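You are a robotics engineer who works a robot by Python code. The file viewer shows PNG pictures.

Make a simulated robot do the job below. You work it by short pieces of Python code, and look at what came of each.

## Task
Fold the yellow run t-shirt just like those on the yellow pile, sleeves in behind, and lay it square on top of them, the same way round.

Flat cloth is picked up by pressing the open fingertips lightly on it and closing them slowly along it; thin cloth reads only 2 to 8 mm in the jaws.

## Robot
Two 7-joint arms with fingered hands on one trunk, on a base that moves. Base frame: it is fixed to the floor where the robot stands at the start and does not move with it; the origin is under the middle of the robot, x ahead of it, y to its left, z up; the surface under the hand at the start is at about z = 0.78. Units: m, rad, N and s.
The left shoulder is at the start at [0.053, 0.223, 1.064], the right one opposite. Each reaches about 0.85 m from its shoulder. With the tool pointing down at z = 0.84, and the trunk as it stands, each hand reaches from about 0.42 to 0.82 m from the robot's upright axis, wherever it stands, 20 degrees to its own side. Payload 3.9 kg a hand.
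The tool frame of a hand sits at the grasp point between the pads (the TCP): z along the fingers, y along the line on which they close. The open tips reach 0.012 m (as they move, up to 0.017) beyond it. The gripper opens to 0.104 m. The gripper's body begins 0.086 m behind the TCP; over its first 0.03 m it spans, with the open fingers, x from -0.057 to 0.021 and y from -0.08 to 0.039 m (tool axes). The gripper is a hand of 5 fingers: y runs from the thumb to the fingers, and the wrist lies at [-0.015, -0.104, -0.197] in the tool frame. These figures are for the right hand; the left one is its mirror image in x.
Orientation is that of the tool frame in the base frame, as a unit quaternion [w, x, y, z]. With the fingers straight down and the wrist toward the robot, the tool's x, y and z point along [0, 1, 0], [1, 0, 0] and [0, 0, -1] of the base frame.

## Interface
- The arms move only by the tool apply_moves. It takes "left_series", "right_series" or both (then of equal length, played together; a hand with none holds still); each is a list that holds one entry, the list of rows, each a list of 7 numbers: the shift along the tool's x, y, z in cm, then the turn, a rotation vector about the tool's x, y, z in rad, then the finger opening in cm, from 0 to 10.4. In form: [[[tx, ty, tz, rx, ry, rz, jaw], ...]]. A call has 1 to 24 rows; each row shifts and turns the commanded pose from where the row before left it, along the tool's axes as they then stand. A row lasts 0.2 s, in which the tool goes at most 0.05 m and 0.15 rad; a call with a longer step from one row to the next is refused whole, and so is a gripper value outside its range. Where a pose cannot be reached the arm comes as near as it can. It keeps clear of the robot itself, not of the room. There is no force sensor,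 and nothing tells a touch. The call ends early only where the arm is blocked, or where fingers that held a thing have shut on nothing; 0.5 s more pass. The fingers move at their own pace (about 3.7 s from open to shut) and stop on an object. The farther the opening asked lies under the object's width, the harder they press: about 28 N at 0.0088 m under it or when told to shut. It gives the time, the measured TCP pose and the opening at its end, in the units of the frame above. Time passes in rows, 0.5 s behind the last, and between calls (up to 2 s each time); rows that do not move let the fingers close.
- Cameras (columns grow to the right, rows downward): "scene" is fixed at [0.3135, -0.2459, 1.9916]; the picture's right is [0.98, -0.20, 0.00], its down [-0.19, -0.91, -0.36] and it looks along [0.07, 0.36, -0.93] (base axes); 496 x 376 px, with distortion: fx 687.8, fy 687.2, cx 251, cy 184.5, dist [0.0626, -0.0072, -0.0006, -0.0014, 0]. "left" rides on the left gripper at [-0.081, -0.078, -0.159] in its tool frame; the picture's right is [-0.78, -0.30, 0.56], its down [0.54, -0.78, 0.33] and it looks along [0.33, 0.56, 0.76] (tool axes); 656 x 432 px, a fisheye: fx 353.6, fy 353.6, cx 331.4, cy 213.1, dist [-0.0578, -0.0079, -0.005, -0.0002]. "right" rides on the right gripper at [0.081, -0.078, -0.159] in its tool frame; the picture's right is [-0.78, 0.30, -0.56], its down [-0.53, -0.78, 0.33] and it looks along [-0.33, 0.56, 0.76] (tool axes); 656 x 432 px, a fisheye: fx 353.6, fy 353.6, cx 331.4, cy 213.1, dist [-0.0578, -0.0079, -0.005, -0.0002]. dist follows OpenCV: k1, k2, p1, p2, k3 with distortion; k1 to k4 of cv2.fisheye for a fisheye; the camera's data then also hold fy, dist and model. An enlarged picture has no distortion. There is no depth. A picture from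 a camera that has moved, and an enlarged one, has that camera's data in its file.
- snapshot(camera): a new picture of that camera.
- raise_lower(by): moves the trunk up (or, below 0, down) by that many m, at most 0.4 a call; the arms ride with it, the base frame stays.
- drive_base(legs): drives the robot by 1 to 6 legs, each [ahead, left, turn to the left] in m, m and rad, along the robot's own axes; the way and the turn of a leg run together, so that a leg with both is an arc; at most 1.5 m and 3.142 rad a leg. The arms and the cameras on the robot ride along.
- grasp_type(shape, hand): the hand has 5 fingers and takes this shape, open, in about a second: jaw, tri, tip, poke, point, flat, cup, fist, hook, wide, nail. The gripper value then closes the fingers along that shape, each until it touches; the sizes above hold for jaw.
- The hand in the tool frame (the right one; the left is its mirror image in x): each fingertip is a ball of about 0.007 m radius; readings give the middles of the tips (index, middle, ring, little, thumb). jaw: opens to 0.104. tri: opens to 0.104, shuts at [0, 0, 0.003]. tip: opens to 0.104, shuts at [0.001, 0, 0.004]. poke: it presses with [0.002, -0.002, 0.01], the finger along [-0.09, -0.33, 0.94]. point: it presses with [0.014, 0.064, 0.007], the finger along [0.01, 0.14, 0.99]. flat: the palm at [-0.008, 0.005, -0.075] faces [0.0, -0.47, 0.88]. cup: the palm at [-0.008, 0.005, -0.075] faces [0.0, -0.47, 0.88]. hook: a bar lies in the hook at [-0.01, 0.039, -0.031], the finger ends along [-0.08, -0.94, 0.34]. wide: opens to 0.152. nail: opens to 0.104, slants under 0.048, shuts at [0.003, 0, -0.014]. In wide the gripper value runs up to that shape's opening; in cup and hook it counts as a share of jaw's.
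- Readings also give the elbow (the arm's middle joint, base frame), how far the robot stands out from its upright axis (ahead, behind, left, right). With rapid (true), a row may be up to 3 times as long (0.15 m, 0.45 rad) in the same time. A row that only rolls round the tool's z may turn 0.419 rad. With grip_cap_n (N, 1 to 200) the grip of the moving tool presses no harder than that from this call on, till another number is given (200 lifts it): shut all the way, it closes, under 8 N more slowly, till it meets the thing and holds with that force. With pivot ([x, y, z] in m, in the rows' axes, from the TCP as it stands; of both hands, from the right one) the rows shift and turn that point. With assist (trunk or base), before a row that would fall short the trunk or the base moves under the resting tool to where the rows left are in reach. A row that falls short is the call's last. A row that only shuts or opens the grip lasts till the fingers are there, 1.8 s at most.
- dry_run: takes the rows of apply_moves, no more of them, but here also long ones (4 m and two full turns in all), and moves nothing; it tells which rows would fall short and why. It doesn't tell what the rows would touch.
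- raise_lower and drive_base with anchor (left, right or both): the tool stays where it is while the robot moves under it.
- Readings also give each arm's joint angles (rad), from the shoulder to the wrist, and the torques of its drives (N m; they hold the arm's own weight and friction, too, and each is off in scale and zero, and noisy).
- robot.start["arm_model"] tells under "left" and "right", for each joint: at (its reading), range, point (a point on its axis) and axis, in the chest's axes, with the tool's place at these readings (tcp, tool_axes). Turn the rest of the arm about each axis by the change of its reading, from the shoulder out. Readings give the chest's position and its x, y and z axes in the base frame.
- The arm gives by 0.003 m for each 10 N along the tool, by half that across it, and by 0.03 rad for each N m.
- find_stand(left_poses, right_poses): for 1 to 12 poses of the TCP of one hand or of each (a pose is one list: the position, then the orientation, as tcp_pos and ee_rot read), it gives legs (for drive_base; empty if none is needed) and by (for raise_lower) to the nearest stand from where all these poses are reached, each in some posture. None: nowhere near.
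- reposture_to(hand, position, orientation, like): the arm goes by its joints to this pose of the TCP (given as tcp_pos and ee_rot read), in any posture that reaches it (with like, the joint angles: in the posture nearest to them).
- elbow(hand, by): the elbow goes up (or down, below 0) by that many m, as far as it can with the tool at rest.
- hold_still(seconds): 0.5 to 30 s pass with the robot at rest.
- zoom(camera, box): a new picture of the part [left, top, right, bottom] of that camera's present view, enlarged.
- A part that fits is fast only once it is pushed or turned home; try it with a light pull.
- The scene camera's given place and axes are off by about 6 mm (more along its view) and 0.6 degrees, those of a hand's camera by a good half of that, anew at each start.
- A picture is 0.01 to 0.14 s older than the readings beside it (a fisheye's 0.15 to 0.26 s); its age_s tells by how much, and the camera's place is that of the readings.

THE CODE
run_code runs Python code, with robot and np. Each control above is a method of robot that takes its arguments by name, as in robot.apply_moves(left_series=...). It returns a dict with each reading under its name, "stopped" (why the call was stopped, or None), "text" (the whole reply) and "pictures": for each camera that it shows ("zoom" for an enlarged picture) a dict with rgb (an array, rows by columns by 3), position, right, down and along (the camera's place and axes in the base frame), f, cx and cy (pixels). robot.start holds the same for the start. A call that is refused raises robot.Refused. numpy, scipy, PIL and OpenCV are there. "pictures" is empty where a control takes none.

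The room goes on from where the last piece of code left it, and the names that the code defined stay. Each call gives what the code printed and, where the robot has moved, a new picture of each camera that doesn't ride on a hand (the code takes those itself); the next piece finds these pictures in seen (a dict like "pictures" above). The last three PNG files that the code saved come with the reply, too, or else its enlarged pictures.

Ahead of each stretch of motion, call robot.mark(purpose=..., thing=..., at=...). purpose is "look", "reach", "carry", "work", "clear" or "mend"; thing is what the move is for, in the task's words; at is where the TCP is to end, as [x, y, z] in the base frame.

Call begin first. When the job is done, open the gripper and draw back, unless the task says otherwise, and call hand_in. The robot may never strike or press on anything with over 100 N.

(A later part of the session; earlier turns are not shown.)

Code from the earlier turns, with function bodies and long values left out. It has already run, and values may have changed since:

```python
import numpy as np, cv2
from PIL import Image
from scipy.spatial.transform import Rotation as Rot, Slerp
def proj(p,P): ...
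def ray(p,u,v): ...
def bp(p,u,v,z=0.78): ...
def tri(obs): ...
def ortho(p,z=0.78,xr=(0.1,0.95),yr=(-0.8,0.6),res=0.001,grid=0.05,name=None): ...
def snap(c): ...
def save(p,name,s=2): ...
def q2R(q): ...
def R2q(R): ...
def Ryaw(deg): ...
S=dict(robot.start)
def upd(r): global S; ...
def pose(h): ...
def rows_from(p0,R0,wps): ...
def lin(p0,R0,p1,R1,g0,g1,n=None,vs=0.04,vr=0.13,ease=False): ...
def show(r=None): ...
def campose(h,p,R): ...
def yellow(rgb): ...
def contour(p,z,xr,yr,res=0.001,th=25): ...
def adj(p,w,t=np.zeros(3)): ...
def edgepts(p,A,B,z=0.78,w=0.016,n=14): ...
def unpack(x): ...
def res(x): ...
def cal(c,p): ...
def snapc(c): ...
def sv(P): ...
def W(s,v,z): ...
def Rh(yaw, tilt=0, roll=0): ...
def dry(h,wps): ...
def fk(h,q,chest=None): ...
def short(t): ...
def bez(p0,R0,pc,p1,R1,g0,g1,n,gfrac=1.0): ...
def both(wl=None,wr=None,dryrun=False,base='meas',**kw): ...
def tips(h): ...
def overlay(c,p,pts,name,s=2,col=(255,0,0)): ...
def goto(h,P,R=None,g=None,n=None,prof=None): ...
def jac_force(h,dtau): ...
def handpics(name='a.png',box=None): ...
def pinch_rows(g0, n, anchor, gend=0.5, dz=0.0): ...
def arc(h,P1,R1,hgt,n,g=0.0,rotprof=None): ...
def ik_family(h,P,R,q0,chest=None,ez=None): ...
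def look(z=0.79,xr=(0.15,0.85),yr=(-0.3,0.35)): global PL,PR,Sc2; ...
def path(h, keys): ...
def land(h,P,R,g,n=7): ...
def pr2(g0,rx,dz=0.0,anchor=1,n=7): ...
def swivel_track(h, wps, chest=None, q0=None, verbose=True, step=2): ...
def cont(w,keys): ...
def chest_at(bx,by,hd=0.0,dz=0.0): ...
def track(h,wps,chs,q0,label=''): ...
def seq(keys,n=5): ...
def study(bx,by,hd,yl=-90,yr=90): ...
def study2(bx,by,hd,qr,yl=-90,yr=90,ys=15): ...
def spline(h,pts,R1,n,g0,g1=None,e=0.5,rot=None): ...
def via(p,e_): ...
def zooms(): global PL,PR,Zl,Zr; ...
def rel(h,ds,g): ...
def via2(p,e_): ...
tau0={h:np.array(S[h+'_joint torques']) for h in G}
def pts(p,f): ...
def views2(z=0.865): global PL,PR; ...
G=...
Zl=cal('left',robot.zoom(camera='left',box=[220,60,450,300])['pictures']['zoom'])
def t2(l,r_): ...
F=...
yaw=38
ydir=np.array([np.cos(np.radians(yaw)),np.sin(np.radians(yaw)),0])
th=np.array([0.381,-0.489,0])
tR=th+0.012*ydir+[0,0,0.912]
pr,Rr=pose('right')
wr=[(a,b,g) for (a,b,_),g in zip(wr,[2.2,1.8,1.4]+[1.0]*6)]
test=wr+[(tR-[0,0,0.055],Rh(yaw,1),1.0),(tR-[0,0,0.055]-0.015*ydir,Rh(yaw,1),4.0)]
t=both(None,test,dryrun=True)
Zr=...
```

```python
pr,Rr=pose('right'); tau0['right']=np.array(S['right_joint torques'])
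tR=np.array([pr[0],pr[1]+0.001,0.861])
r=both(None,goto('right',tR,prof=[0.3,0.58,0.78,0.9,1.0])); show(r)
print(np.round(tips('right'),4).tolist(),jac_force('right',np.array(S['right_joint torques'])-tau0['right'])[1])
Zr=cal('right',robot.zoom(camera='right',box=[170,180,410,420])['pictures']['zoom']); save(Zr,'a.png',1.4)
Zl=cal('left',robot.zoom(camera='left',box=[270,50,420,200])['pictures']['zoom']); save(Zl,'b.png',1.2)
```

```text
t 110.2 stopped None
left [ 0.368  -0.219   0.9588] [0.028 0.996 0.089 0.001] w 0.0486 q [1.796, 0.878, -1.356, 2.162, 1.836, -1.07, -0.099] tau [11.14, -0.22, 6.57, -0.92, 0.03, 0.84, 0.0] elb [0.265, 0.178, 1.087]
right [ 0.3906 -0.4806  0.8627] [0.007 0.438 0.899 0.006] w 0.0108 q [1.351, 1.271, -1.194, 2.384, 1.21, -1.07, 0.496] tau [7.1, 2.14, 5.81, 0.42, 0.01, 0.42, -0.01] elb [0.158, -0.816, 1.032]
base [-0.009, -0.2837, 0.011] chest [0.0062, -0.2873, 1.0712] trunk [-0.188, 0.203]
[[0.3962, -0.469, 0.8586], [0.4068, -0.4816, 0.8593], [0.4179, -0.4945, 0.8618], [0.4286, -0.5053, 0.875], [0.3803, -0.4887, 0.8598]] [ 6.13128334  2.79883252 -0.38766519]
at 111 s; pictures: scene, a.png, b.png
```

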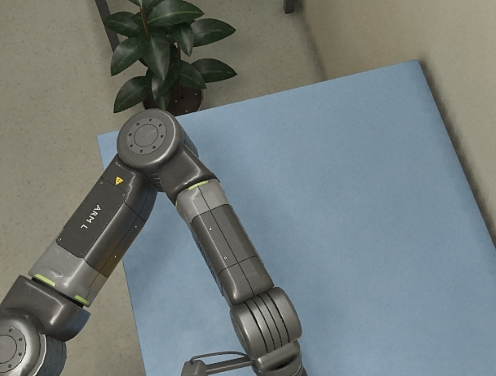

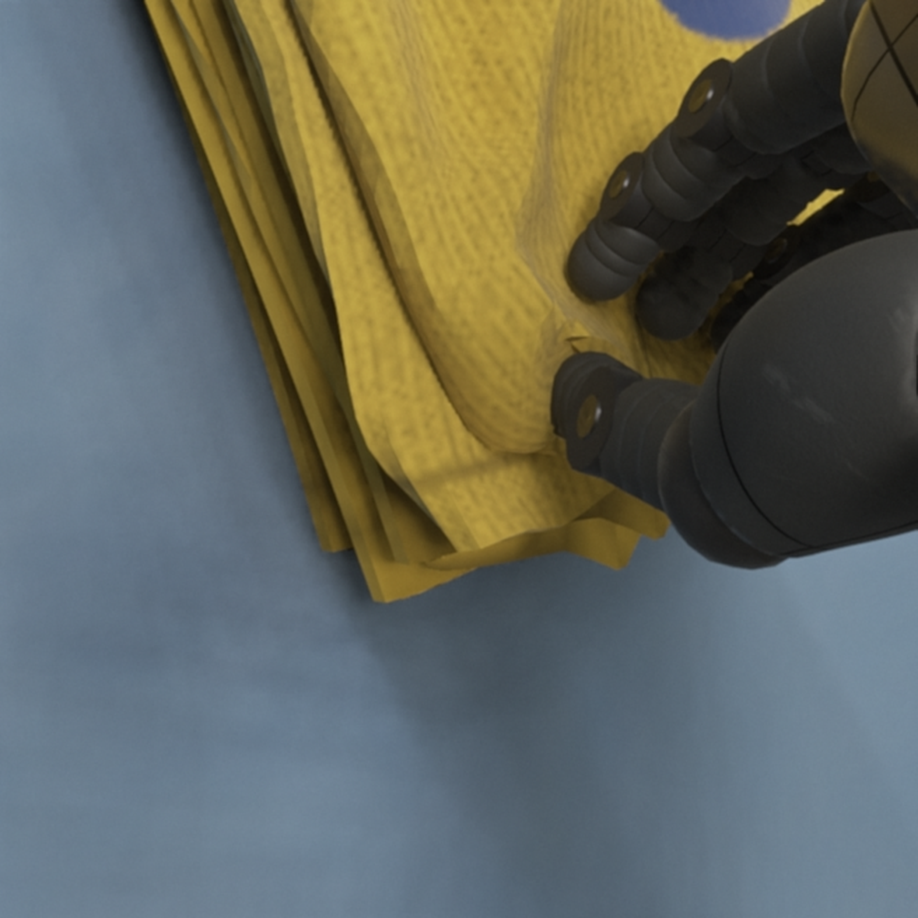

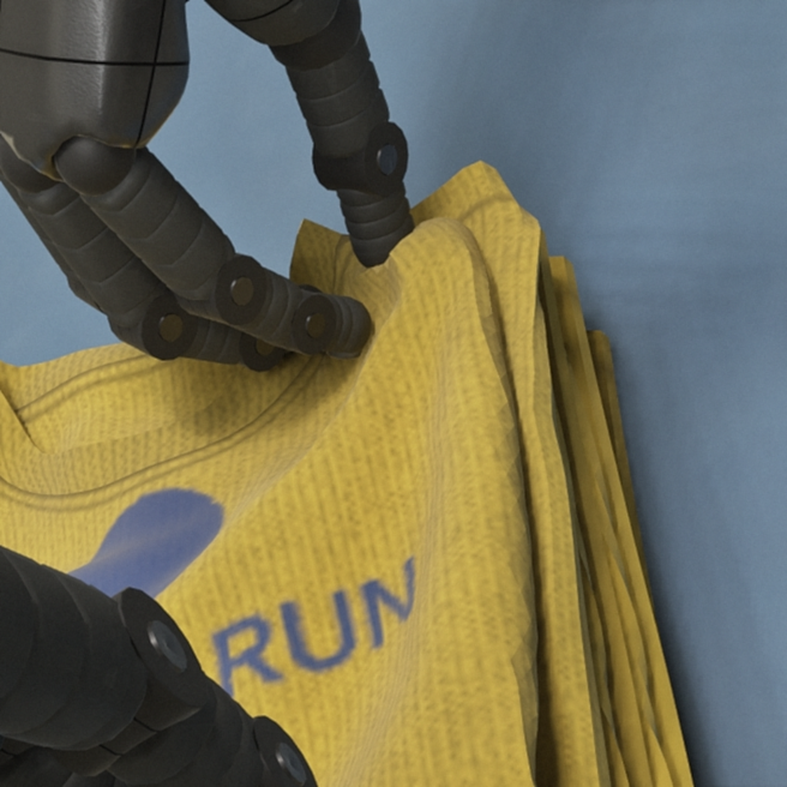

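```python
gs=np.linspace(1.0,3.8,8)
rows=[[0,-(gs[i+1]-gs[i])/2,0.035,0,0,0.025,float(gs[i+1])] for i in range(7)]
p,R=pose('right')
for q in rows: p=p+R.apply(np.array(q[:3])/100); R=R*Rot.from_rotvec(q[3:6])
print(p,np.degrees(np.arctan2(*R.apply([0,1,0])[[1,0]])))
t=robot.dry_run(right_series=[rows])['text']; print(short(t))
if t.startswith('every'):
    robot.mark(purpose='mend',thing='puckered near shoulder of the yellow run t-shirt',at=[float(x) for x in p])
    r=upd(robot.apply_moves(right_series=[rows])); show(r); G['right']=3.8
    print(np.round(tips('right'),4).tolist(),jac_force('right',np.array(S['right_joint torques'])-tau0['right'])[1])
    Zr=cal('right',robot.zoom(camera='right',box=[170,180,410,420])['pictures']['zoom']); save(Zr,'a.png',1.4)
    Zl=cal('left',robot.zoom(camera='left',box=[270,50,420,200])['pictures']['zoom']); save(Zl,'b.png',1.2)
```

```text
[ 0.37902004 -0.48835657  0.86000685] 28.02400460010506
every row is in reach
t 115.5 stopped None
left [ 0.3682 -0.2184  0.9587] [0.028 0.996 0.089 0.001] w 0.0486 q [1.796, 0.878, -1.356, 2.162, 1.836, -1.07, -0.099] tau [11.74, -0.38, 6.77, -1.02, 0.03, 0.83, 0.0] elb [0.265, 0.178, 1.087]
right [ 0.3799 -0.4869  0.86  ] [0.007 0.513 0.858 0.009] w 0.0338 q [1.325, 1.297, -1.189, 2.47, 1.07, -1.136, 0.742] tau [6.55, 2.45, 5.04, -0.21, 0.12, -0.34, -0.05] elb [0.15, -0.819, 1.032]
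base [-0.009, -0.2837, 0.011] chest [0.0066, -0.2867, 1.0712] trunk [-0.188, 0.203]
[[0.3962, -0.4717, 0.8573], [0.4064, -0.4852, 0.8577], [0.413, -0.5002, 0.8604], [0.4221, -0.5134, 0.8725], [0.3714, -0.4903, 0.8625]] [5.69414225 4.01846544 1.95723453]
at 116 s; pictures: scene, a.png, b.png
```

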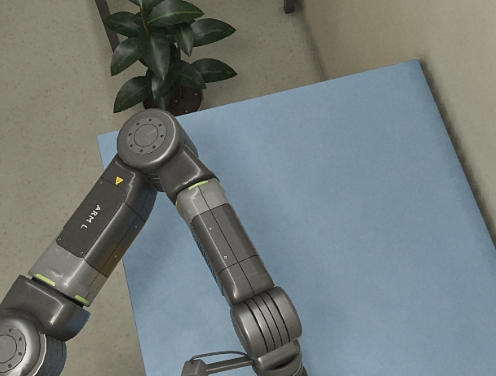

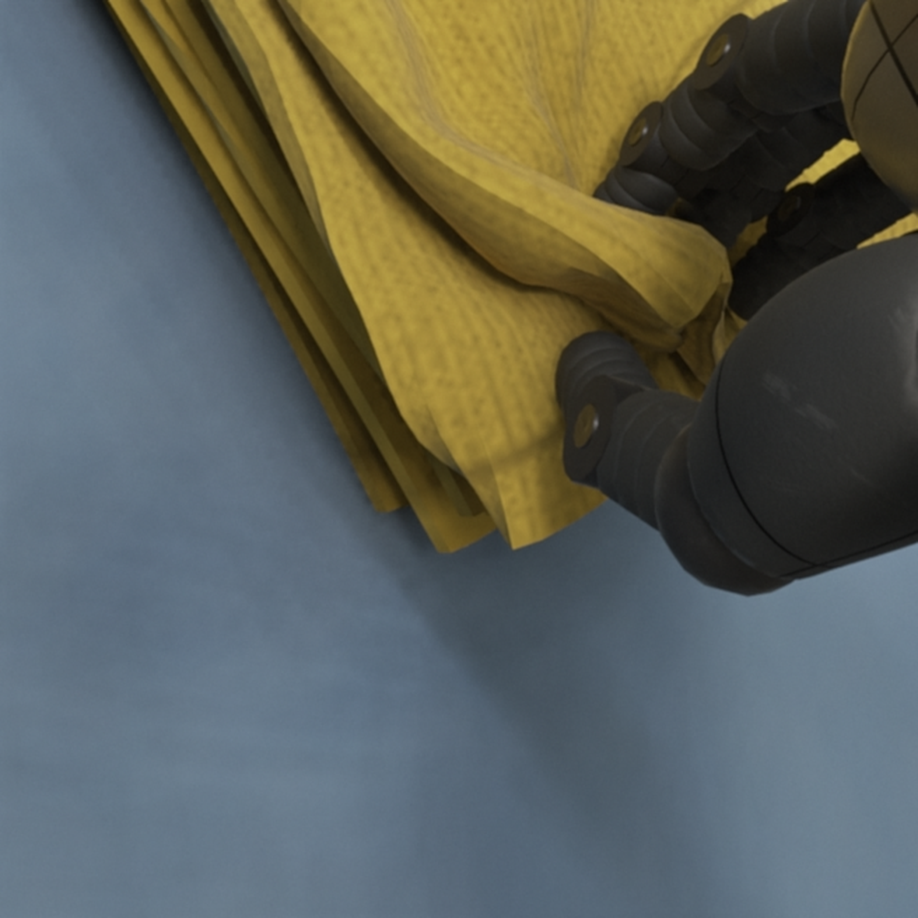

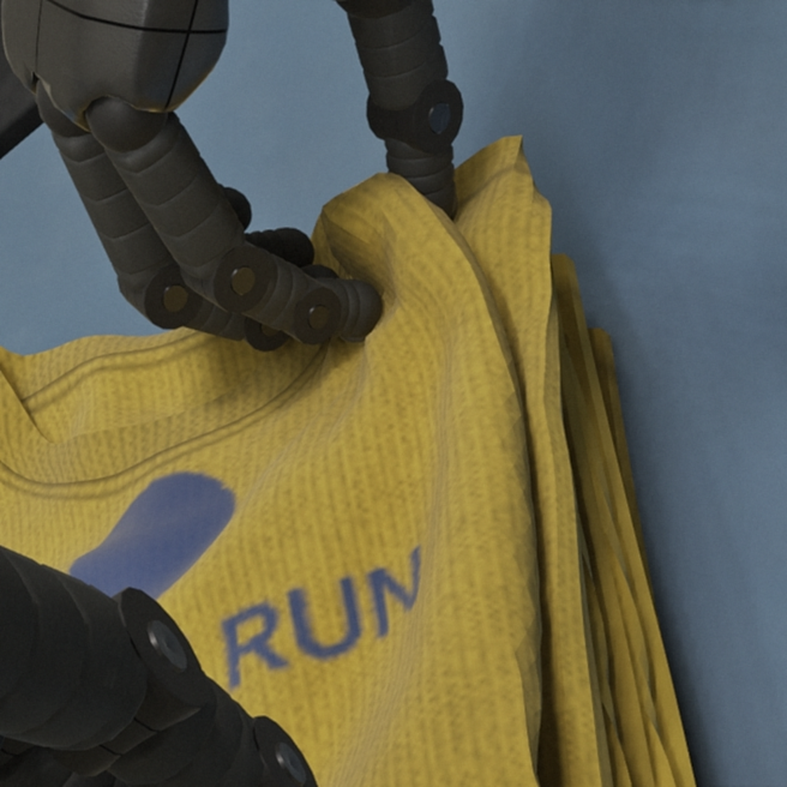

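```python
tL=np.array([0.499,-0.466,0.862])
pl,Rl=pose('left'); tau0['left']=np.array(S['left_joint torques'])
wl=bez(pl,Rl,[0.50,-0.44,0.97],tL+[0,0,0.02],Rh(-90,1),5.0,2.4,10,0.6)
wl+=[(tL+[0,0,0.008],Rh(-90,1),2.4),(tL+[0,0,0.003],Rh(-90,1),2.4),(tL,Rh(-90,1),2.4)]
t=both(wl,None,dryrun=True); print(t); swivel_track('left',wl,step=4)
pr,Rr=pose('right')
wr=lin(pr,Rr,pr+[-0.008,-0.002,0.006],Rh(30,-5),3.8,3.8,n=2)+lin(pr+[-0.008,-0.002,0.006],Rh(30,-5),pr+[-0.042,-0.012,0.001],Rh(38,-13),3.8,3.8,n=5)
print(short(both(None,wr,dryrun=True))); swivel_track('right',wr,step=2);
```

```text
every row is in reach
left fingertips at the last pose, as now bent (base frame): [[0.493, -0.499, 0.858], [0.51, -0.499, 0.859], [0.527, -0.499, 0.863], [0.542, -0.5, 0.875], [0.499, -0.435, 0.858]]
left 3 [ 1.8   0.51 -1.41  1.82  1.79 -1.07 -0.15] elb [0.336 0.08  1.094] wr [ 0.428 -0.204  1.151] margin 0.7 j 4
left 7 [ 1.74  0.05 -1.44  1.24  1.8  -1.08 -0.42] elb [ 0.371 -0.064  1.075] wr [ 0.504 -0.334  1.113] margin 0.45 j 2
left 11 [ 1.65 -0.03 -1.48  1.12  1.78 -1.03 -0.51] elb [ 0.369 -0.092  1.046] wr [ 0.514 -0.358  1.06 ] margin 0.37 j 2
left 12 [ 1.65 -0.03 -1.48  1.12  1.78 -1.03 -0.51] elb [ 0.369 -0.092  1.045] wr [ 0.514 -0.358  1.057] margin 0.37 j 2
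every row is in reach
right 1 [ 1.39  1.24 -1.18  2.42  1.22 -1.25  0.67] elb [ 0.167 -0.813  1.033] wr [ 0.304 -0.545  1.072] margin 0.09 j 4
right 3 [ 1.4   1.25 -1.18  2.42  1.29 -1.29  0.61] elb [ 0.166 -0.814  1.034] wr [ 0.303 -0.546  1.074] margin 0.09 j 4
right 5 [ 1.41  1.25 -1.18  2.43  1.35 -1.32  0.54] elb [ 0.166 -0.814  1.036] wr [ 0.302 -0.546  1.076] margin 0.09 j 4
right 6 [ 1.41  1.25 -1.19  2.43  1.37 -1.34  0.52] elb [ 0.166 -0.814  1.036] wr [ 0.302 -0.546  1.077] margin 0.09 j 4
at 119 s; pictures: scene
```

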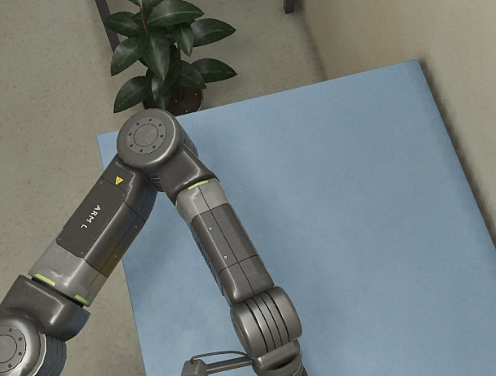

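```python
robot.mark(purpose='mend',thing='hold the collar of the yellow run t-shirt',at=[float(x) for x in tL])
r=both(wl,None); show(r); G['left']=2.4
print(np.round(tips('left'),4).tolist())
PL=snapc('left'); PR=snapc('right'); save(PL,'a.png',1.6); save(PR,'b.png',1.6)
```

```text
t 122.4 stopped None
left [ 0.4993 -0.4665  0.8629] [0.01  1.    0.001 0.   ] w 0.0223 q [1.655, -0.028, -1.489, 1.129, 1.78, -1.019, -0.504] tau [15.71, 0.27, 6.03, 0.45, 0.08, 0.45, -0.07] elb [0.37, -0.09, 1.047]
right [ 0.3795 -0.4877  0.8606] [0.008 0.513 0.858 0.01 ] w 0.0238 q [1.328, 1.295, -1.187, 2.471, 1.07, -1.141, 0.744] tau [4.9, 3.29, 4.6, -0.1, 0.1, -0.44, -0.17] elb [0.151, -0.819, 1.032]
base [-0.009, -0.2837, 0.011] chest [0.0067, -0.2884, 1.0711] trunk [-0.188, 0.203]
[[0.4932, -0.4853, 0.8594], [0.5104, -0.4852, 0.8587], [0.5272, -0.4865, 0.8634], [0.5426, -0.4879, 0.875], [0.4992, -0.4465, 0.8593]]
at 123 s; pictures: scene, a.png, b.png
```

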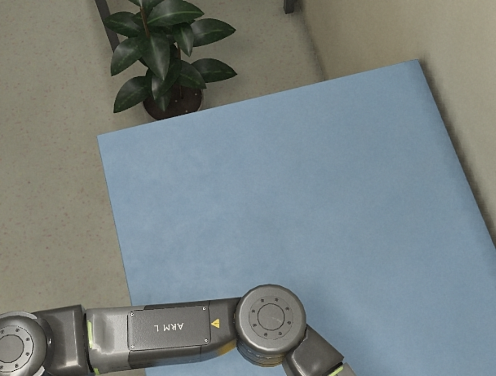

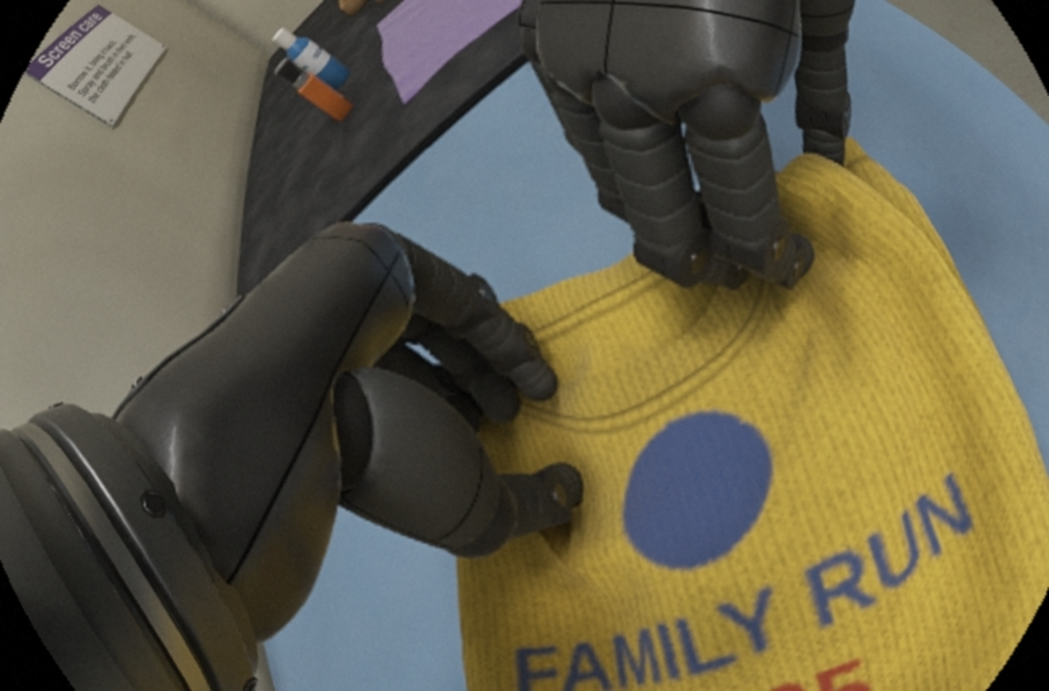

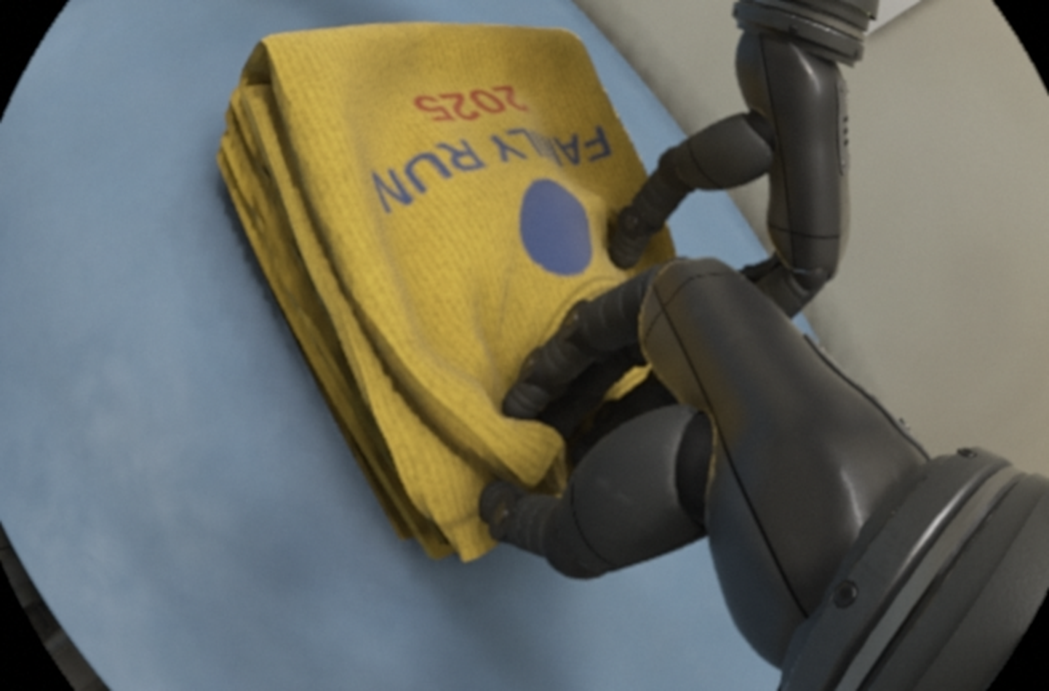

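```python
pr,Rr=pose('right'); pl,Rl=pose('left')
k1=pr+[-0.004,-0.001,0.008]; k2=pr+[-0.040,-0.011,0.002]
wr=lin(pr,Rr,k1,Rh(30,-6),3.4,3.4,n=2)+lin(k1,Rh(30,-6),k2,Rh(38,-13),3.4,3.4,n=6)
wl=[(pl+[0,0,-0.0015],Rl,2.4)]+[(pl+[0,0,-0.003],Rl,2.4)]*7
t=both(wl,wr,dryrun=True); print(short(t))
if t.startswith('every'):
    robot.mark(purpose='mend',thing='smooth the near shoulder of the yellow run t-shirt',at=[float(x) for x in k2])
    r=both(wl,wr); show(r); G['right']=3.4
    print(np.round(tips('right'),4).tolist())
    Zr=cal('right',robot.zoom(camera='right',box=[190,150,450,410])['pictures']['zoom']); save(Zr,'a.png',1.4)
    Zl=cal('left',robot.zoom(camera='left',box=[400,40,640,280])['pictures']['zoom']); save(Zl,'b.png',1.4)
```

```text
every row is in reach
t 124.8 stopped None
left [ 0.4987 -0.4675  0.8609] [ 0.01   1.     0.001 -0.001] w 0.0166 q [1.649, -0.03, -1.489, 1.131, 1.777, -1.016, -0.503] tau [15.1, 0.45, 4.74, -0.32, -0.47, 0.16, -0.13] elb [0.37, -0.09, 1.045]
right [ 0.3429 -0.4984  0.8651] [-0.044  0.437  0.893 -0.095] w 0.0346 q [1.41, 1.248, -1.164, 2.429, 1.374, -1.339, 0.52] tau [3.31, 2.82, 2.05, 1.35, 1.42, -1.13, -0.13] elb [0.167, -0.813, 1.036]
base [-0.0089, -0.2837, 0.011] chest [0.0072, -0.2881, 1.0711] trunk [-0.188, 0.203]
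[[0.3578, -0.4792, 0.8567], [0.3681, -0.4925, 0.8564], [0.378, -0.5051, 0.8601], [0.3905, -0.5153, 0.8711], [0.3229, -0.5141, 0.8668]]
at 125 s; pictures: scene, a.png, b.png
```

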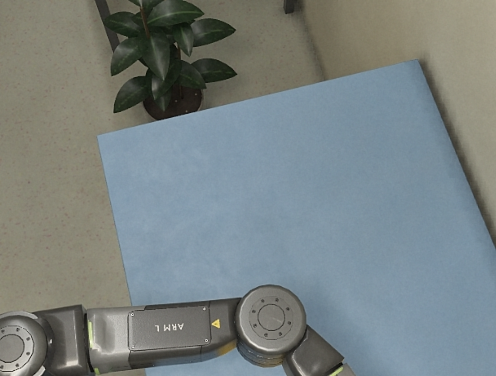

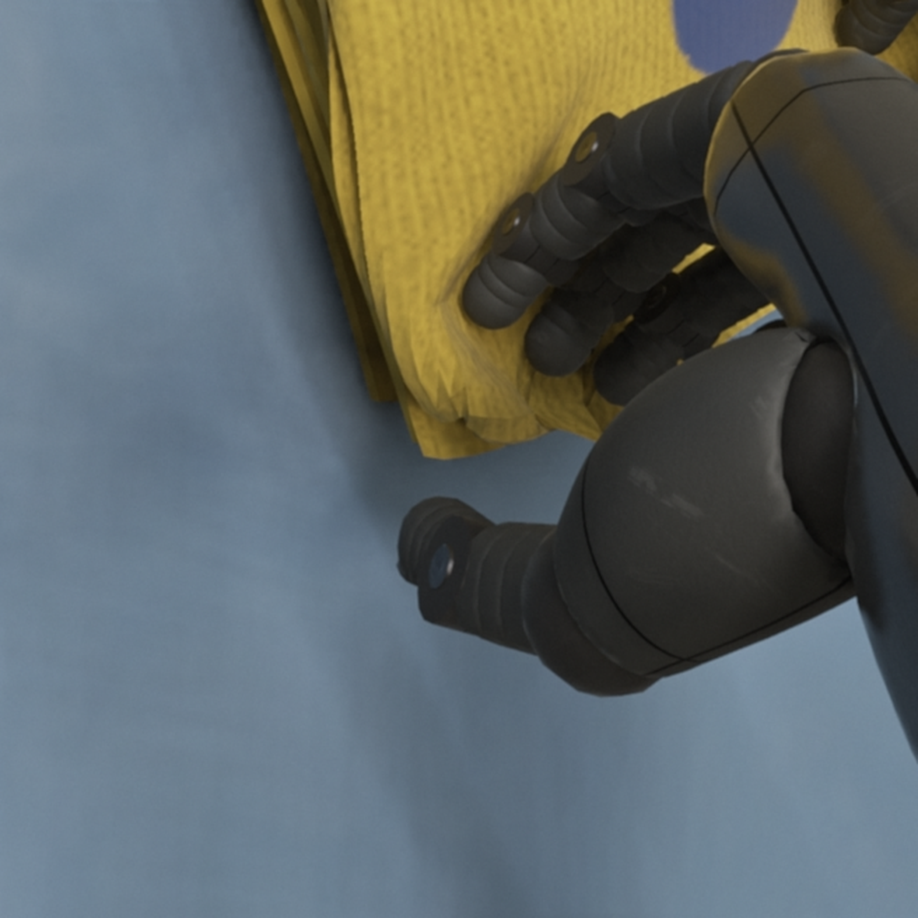

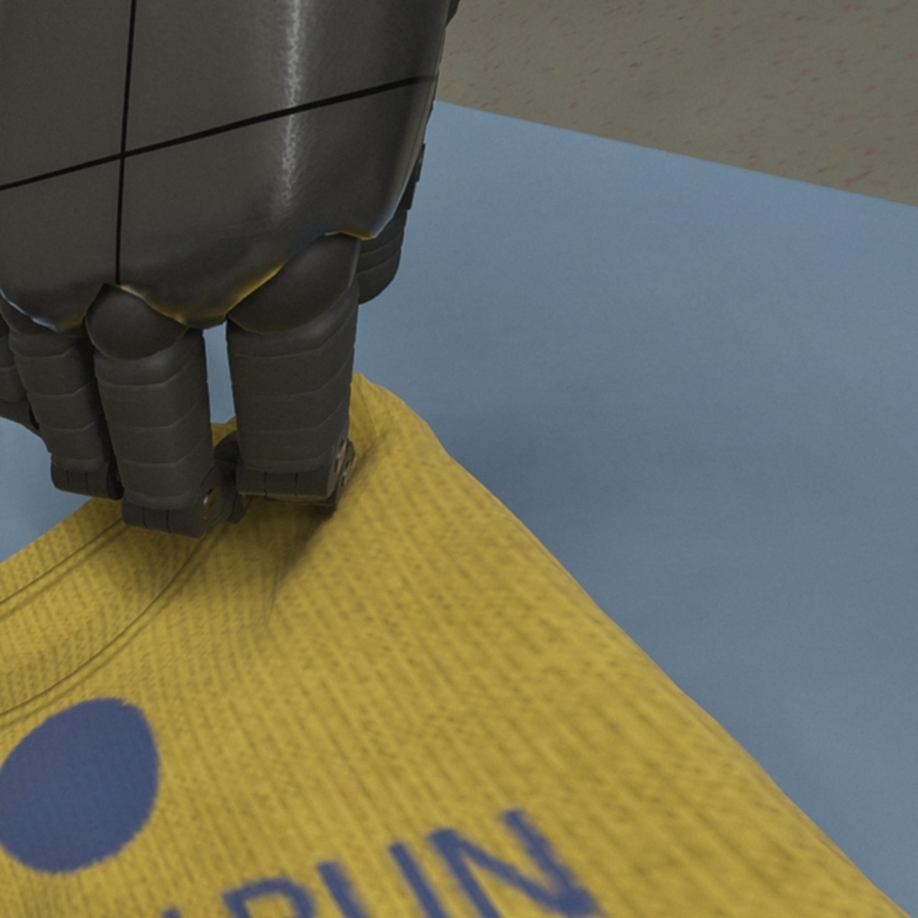

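```python
pr,Rr=pose('right'); pl,Rl=pose('left')
tR=np.array([0.39,-0.53,0.97]); tL=np.array([0.37,-0.19,0.97])
wr=[(pr+[0,0,0.008],Rr,3.4),(pr+[0,0,0.025],Rr,3.4),(pr+[0.002,-0.001,0.048],Rr,3.6)]
wr+=lin(wr[-1][0],Rr,tR,Rh(42,-3),3.6,7.0,n=9,ease=True)
wl=[(pl+[0,0,0.008],Rl,2.8),(pl+[0,0,0.025],Rl,3.2),(pl+[0,0.004,0.05],Rl,3.6)]
wl+=bez(wl[-1][0],Rl,[0.48,-0.41,0.975],tL,Rh(-80,3),3.6,7.0,9)
t=both(wl,wr,dryrun=True); print(short(t))
if t.startswith('every'):
    robot.mark(purpose='clear',thing='yellow pile',at=[float(x) for x in tR])
    r=both(wl,wr); show(r); G={'left':7.,'right':7.}
    PL=snapc('left'); PR=snapc('right')
    Zr=cal('right',robot.zoom(camera='right',box=[130,70,400,340])['pictures']['zoom']); save(Zr,'a.png',1.6)
    Zl=cal('left',robot.zoom(camera='left',box=[220,50,450,280])['pictures']['zoom']); save(Zl,'b.png',1.6)
    ortho(PR,z=0.863,xr=(0.32,0.62),yr=(-0.58,-0.22),res=0.0004,grid=0.02,name='c.png')
```

```text
every row is in reach
t 128.2 stopped None
left [ 0.3706 -0.189   0.9679] [0.024 0.996 0.085 0.003] w 0.0713 q [1.792, 0.956, -1.312, 2.154, 1.909, -1.127, -0.195] tau [11.46, -0.71, 6.55, -1.05, 0.07, 0.8, 0.02] elb [0.246, 0.195, 1.085]
right [ 0.3883 -0.5298  0.9648] [-0.021  0.406  0.913 -0.032] w 0.0695 q [1.585, 1.304, -1.021, 2.217, 1.693, -1.365, 0.213] tau [9.11, -0.13, 7.83, -1.39, -0.09, 0.66, -0.05] elb [0.153, -0.82, 1.061]
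base [-0.009, -0.2837, 0.011] chest [0.0071, -0.2874, 1.0701] trunk [-0.188, 0.203]
at 128 s; pictures: scene, a.png, b.png, c.png
```

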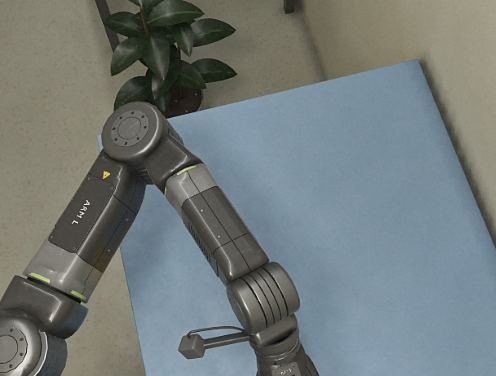

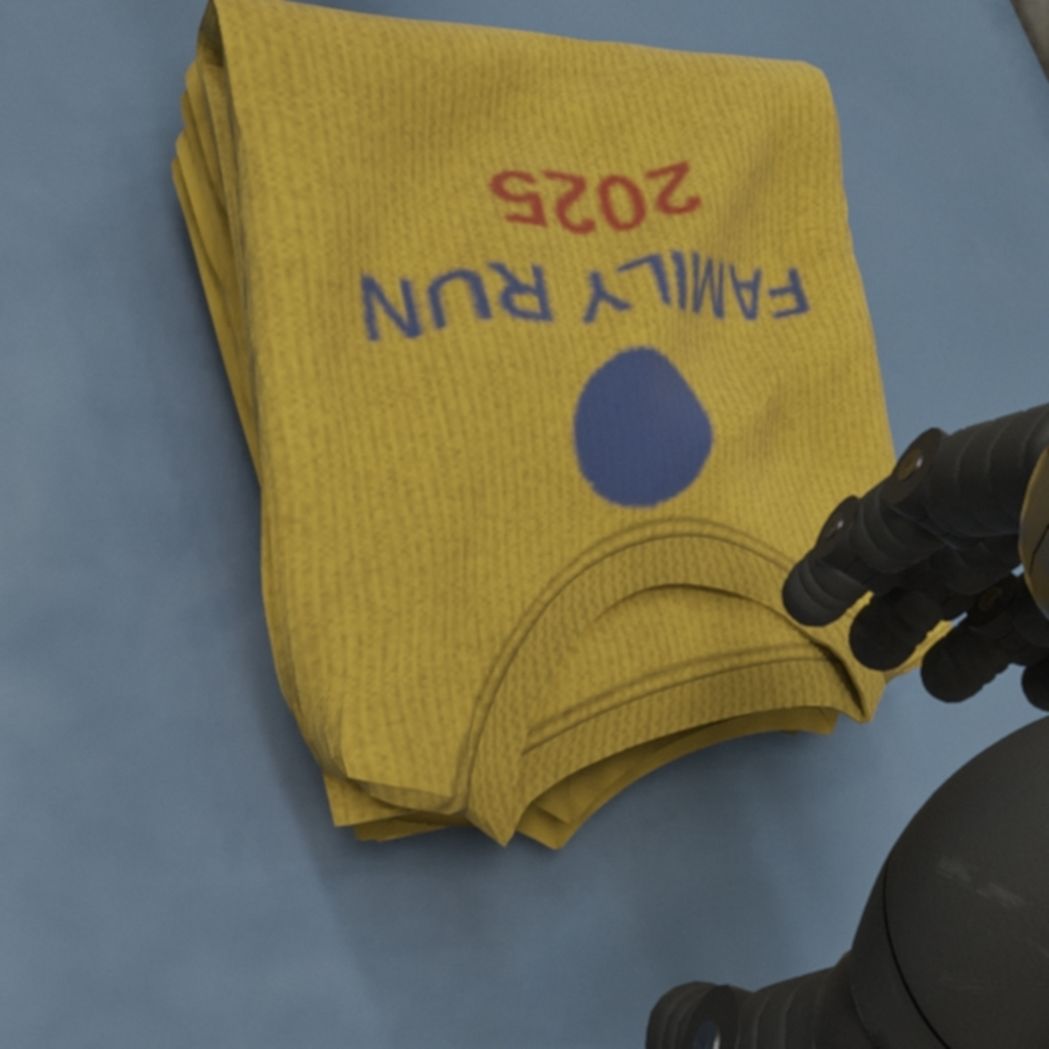

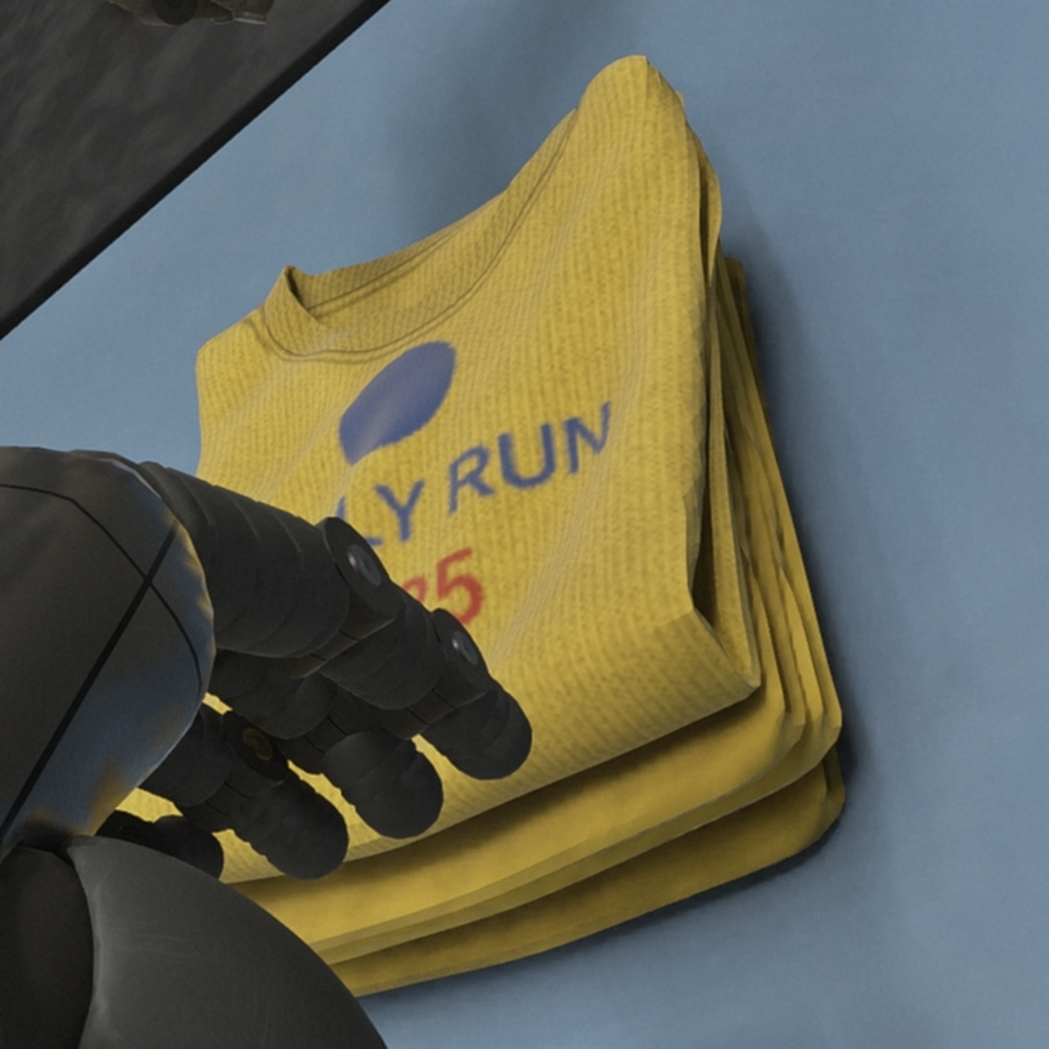

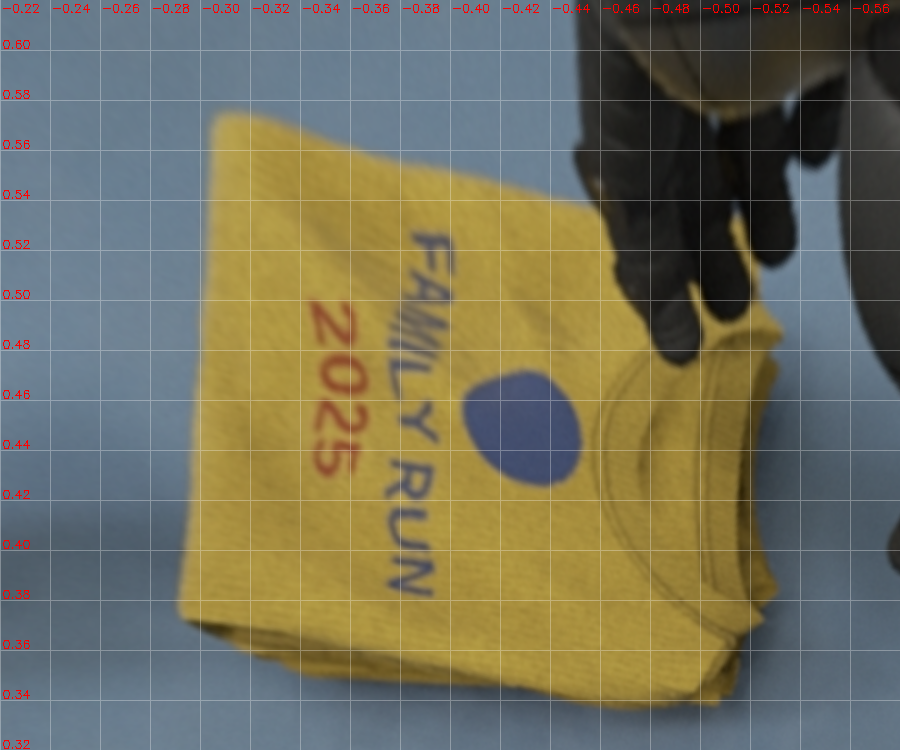

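```python
F={'far collar tip':((290,266),(868,720)),'near shoulder top':((640,57),(340,778)),'far shoulder':((197,352),(948,628)),
'N top right':((608,403),(372,338)),'N bottom right':((606,450),(364,278)),'R top left':((455,465),(550,320)),'Y foot':((412,537),(610,278)),'5 top':((470,552),(507,218)),'near fold top':((692,610),(215,0)),'front neck':((375,305),(680,585))}
for k_,v in F.items(): print(k_,*t2(*v))
for nm,uv in {'near collar tip':(504,845),'hem near corner':(335,826),'far fold corner':(822,68)}.items():
    print(nm,[np.round(bp(Zr,uv[0]/1.6,uv[1]/1.6,z),3).tolist() for z in (0.845,0.855,0.865)])
save(PR,'a.png',1.6); save(PL,'b.png',1.6)
```

```text
far collar tip [ 0.486 -0.533  0.864] [0.0011 0.0011]
near shoulder top [ 0.341 -0.498  0.872] [0.0004 0.0004]
far shoulder [ 0.527 -0.516  0.868] [0.0002 0.0002]
N top right [ 0.382 -0.393  0.861] [0.0015 0.0015]
N bottom right [ 0.385 -0.376  0.863] [0.0013 0.0013]
R top left [ 0.429 -0.396  0.868] [0.0016 0.0016]
Y foot [ 0.451 -0.385  0.865] [0.0039 0.0039]
5 top [ 0.428 -0.364  0.867] [0.0011 0.0011]
near fold top [ 0.368 -0.306  0.876] [0.0014 0.0014]
front neck [ 0.444 -0.478  0.867] [0.0032 0.0032]
near collar tip [[0.378, -0.527, 0.845], [0.375, -0.526, 0.855], [0.372, -0.526, 0.865]]
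hem near corner [[0.342, -0.507, 0.845], [0.34, -0.508, 0.855], [0.338, -0.508, 0.865]]
far fold corner [[0.595, -0.294, 0.845], [0.584, -0.302, 0.855], [0.573, -0.309, 0.865]]
at 128 s; pictures: a.png, b.png
```

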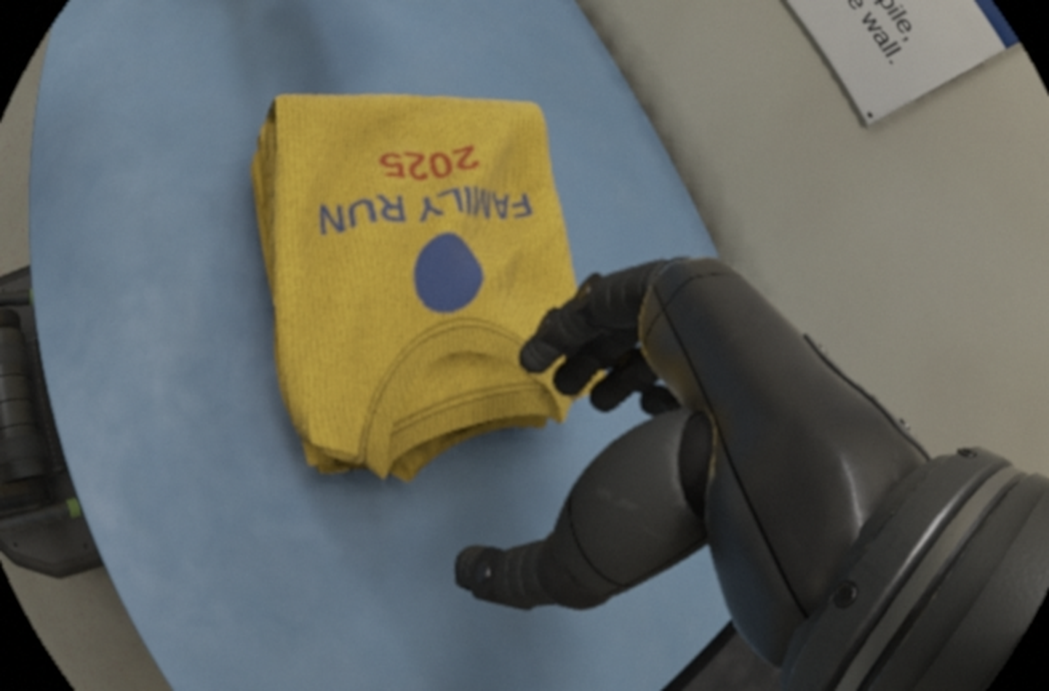

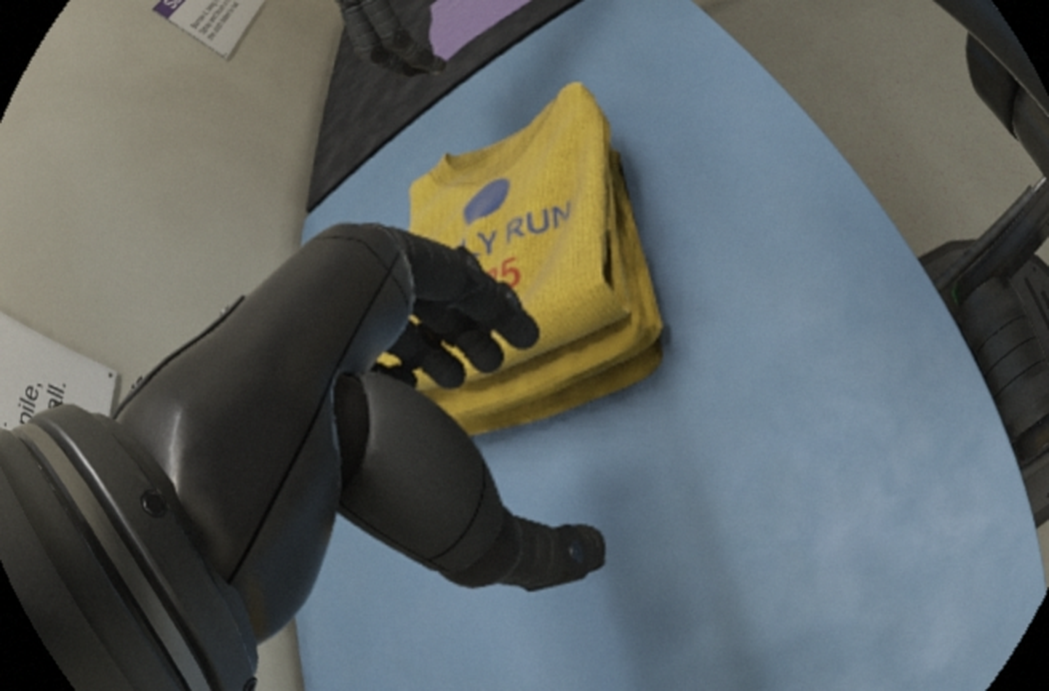

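```python
tR=np.array([0.464,-0.482,0.858]); tL=np.array([0.392,-0.335,0.855])
pr,Rr=pose('right'); pl,Rl=pose('left')
for h in G: tau0[h]=np.array(S[h+'_joint torques'])
RRt=Rh(18,2); RLt=Rh(-85,1)
wr=bez(pr,Rr,tR+[0,0,0.10],tR+[0,0,0.022],RRt,7.,7.,8)+[(tR+[0,0,d],RRt,7.) for d in (0.009,0.003,0)]
wl=bez(pl,Rl,tL+[0,0,0.11],tL+[0,0,0.022],RLt,7.,2.4,8,0.9)+[(tL+[0,0,d],RLt,2.4) for d in (0.009,0.003,0)]
t=both(wl,wr,dryrun=True); print(t); swivel_track('left',wl,step=6); swivel_track('right',wr,step=6)
print('cams',campose('left',tL,RLt)['position'],campose('right',tR,RRt)['position'])
```

```text
every row is in reach
left fingertips at the last pose, as now bent (base frame): [[0.391, -0.377, 0.853], [0.408, -0.376, 0.853], [0.425, -0.375, 0.857], [0.439, -0.374, 0.87], [0.389, -0.292, 0.852]]
right fingertips at the last pose, as now bent (base frame): [[0.502, -0.464, 0.855], [0.508, -0.48, 0.855], [0.513, -0.497, 0.859], [0.519, -0.51, 0.872], [0.423, -0.496, 0.853]]
left 5 [ 1.75  0.51 -1.46  1.96  1.65 -1.   -0.02] elb [0.338 0.079 1.076] wr [ 0.394 -0.217  1.108] margin 0.56 j 4
left 10 [ 1.65  0.48 -1.54  1.94  1.54 -0.93 -0.04] elb [0.341 0.072 1.046] wr [ 0.398 -0.226  1.05 ] margin 0.57 j 4
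right 5 [ 1.48  1.08 -1.16  2.19  1.18 -1.29  0.71] elb [ 0.215 -0.79   1.033] wr [ 0.368 -0.539  1.103] margin 0.33 j 4
right 10 [ 1.37  1.08 -1.22  2.22  0.97 -1.23  0.85] elb [ 0.211 -0.79   1.013] wr [ 0.363 -0.531  1.051] margin 0.3 j 4
cams [ 0.30383588 -0.26128566  1.01258266] [ 0.35926557 -0.43075669  1.01475112]
at 128 s; pictures: scene
```

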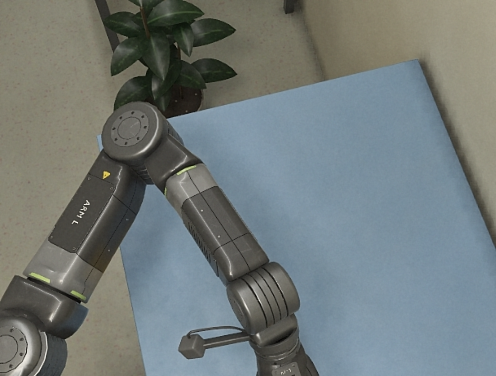

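```python
robot.mark(purpose='mend',thing='square the yellow run t-shirt on the yellow pile',at=[float(x) for x in tR])
r=both(wl,wr); show(r); G={'left':2.4,'right':7.}
for h in G: print(h,np.round(tips(h),4).tolist())
PL=snapc('left'); PR=snapc('right'); save(PL,'a.png',1.6); save(PR,'b.png',1.6)
```

```text
t 131.0 stopped None
left [ 0.393  -0.3347  0.8607] [0.01  0.999 0.045 0.002] w 0.0238 q [1.66, 0.482, -1.538, 1.943, 1.545, -0.929, -0.035] tau [10.8, -0.69, 3.39, -0.06, -0.3, -0.03, -0.12] elb [0.341, 0.073, 1.05]
right [ 0.4637 -0.4826  0.8593] [0.014 0.588 0.809 0.017] w 0.0698 q [1.374, 1.091, -1.22, 2.225, 0.965, -1.223, 0.85] tau [8.88, 1.79, 6.42, 0.36, -0.29, 0.26, -0.06] elb [0.2089, -0.79, 1.016]
base [-0.009, -0.2837, 0.011] chest [0.0055, -0.2872, 1.0717] trunk [-0.188, 0.203]
left [[0.3888, -0.3531, 0.8571], [0.4057, -0.352, 0.8566], [0.4228, -0.3525, 0.8605], [0.4383, -0.353, 0.8733], [0.3903, -0.3147, 0.8576]]
right [[0.5028, -0.464, 0.8567], [0.5072, -0.4798, 0.8574], [0.5122, -0.4965, 0.861], [0.5177, -0.5098, 0.8738], [0.4228, -0.4964, 0.8551]]
at 132 s; pictures: scene, a.png, b.png
```

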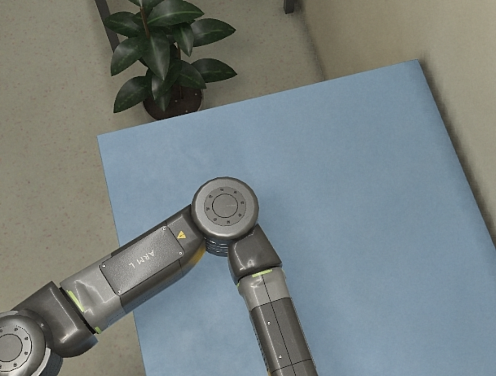

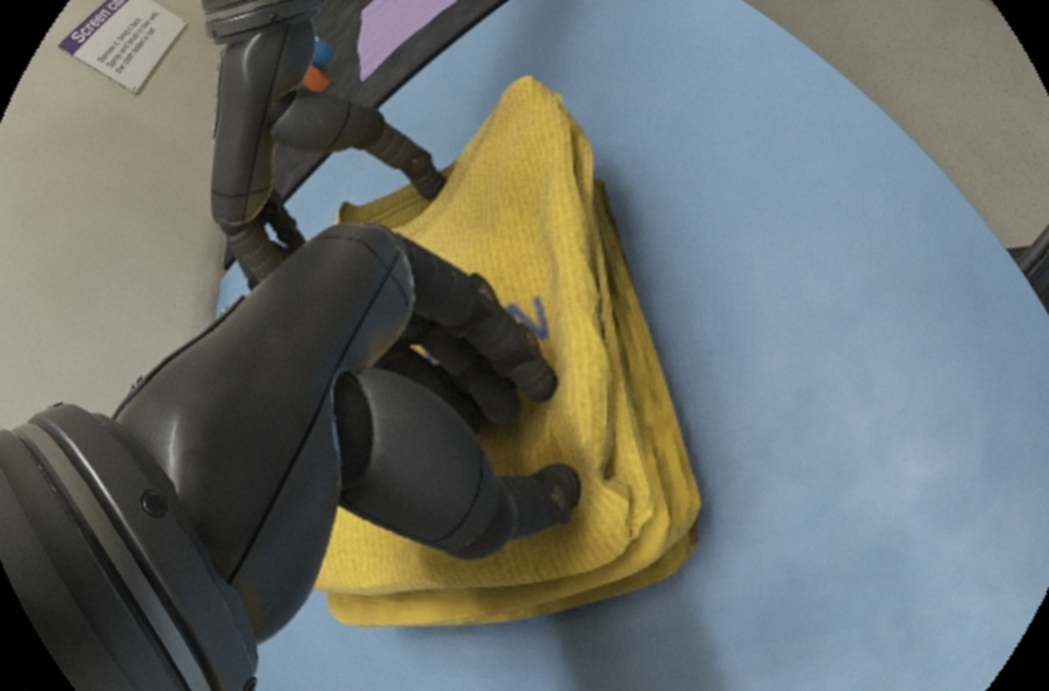

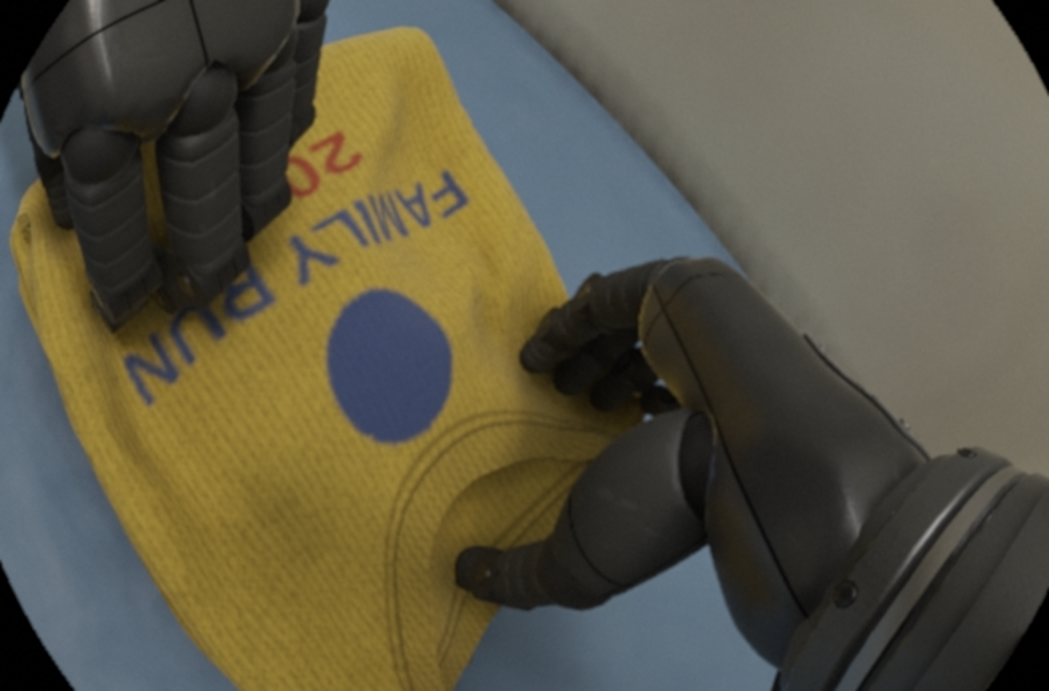

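```python
pr,Rr=pose('right'); pl,Rl=pose('left')
dR=np.array([0.022,0.005,0]); dL=np.array([-0.009,0.004,0])
def turn(R,d): return Rot.from_euler('z',d,degrees=True)*R
ss=[0,0.15,0.38,0.62,0.85,1.0]
wr=[(pr+dR*s+[0,0,-0.0022],turn(Rr,2*s),7.) for s in ss]; wl=[(pl+dL*s+[0,0,0.0028],turn(Rl,3*s),2.4) for s in ss]
robot.mark(purpose='mend',thing='square the yellow run t-shirt on the yellow pile',at=[float(x) for x in wr[-1][0]])
r=both(wl,wr); show(r)
for h in G: print(h,np.round(tips(h),4).tolist())
PL0,PR0=PL,PR
views2(0.857)
Image.fromarray(np.hstack([ortho(p,z=0.857,xr=(0.32,0.62),yr=(-0.58,-0.22),res=0.0005,grid=0.02) for p in (PR0,PR)])).save('c.png')
```

```text
t 133.3 stopped None
left [ 0.385  -0.332   0.8612] [0.01  0.998 0.07  0.002] w 0.0256 q [1.665, 0.501, -1.543, 1.998, 1.482, -0.925, 0.072] tau [11.21, 0.32, 4.72, 1.3, 0.47, 0.01, 0.01] elb [0.339, 0.078, 1.051]
right [ 0.4851 -0.4778  0.8584] [0.012 0.573 0.819 0.019] w 0.0688 q [1.377, 1.045, -1.218, 2.142, 0.991, -1.19, 0.775] tau [9.44, 1.7, 6.06, -0.97, -0.72, 0.46, -0.1] elb [0.221, -0.782, 1.013]
base [-0.009, -0.2838, 0.011] chest [0.0056, -0.2879, 1.0715] trunk [-0.188, 0.203]
left [[0.3825, -0.3523, 0.8582], [0.3986, -0.3487, 0.8571], [0.4157, -0.3483, 0.861], [0.4289, -0.3464, 0.8734], [0.3825, -0.3132, 0.8584]]
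right [[0.522, -0.4569, 0.857], [0.5279, -0.4725, 0.8564], [0.5341, -0.4899, 0.86], [0.5401, -0.5031, 0.8728], [0.4447, -0.4931, 0.8542]]
at 134 s; pictures: scene, a.png, b.png, c.png
```

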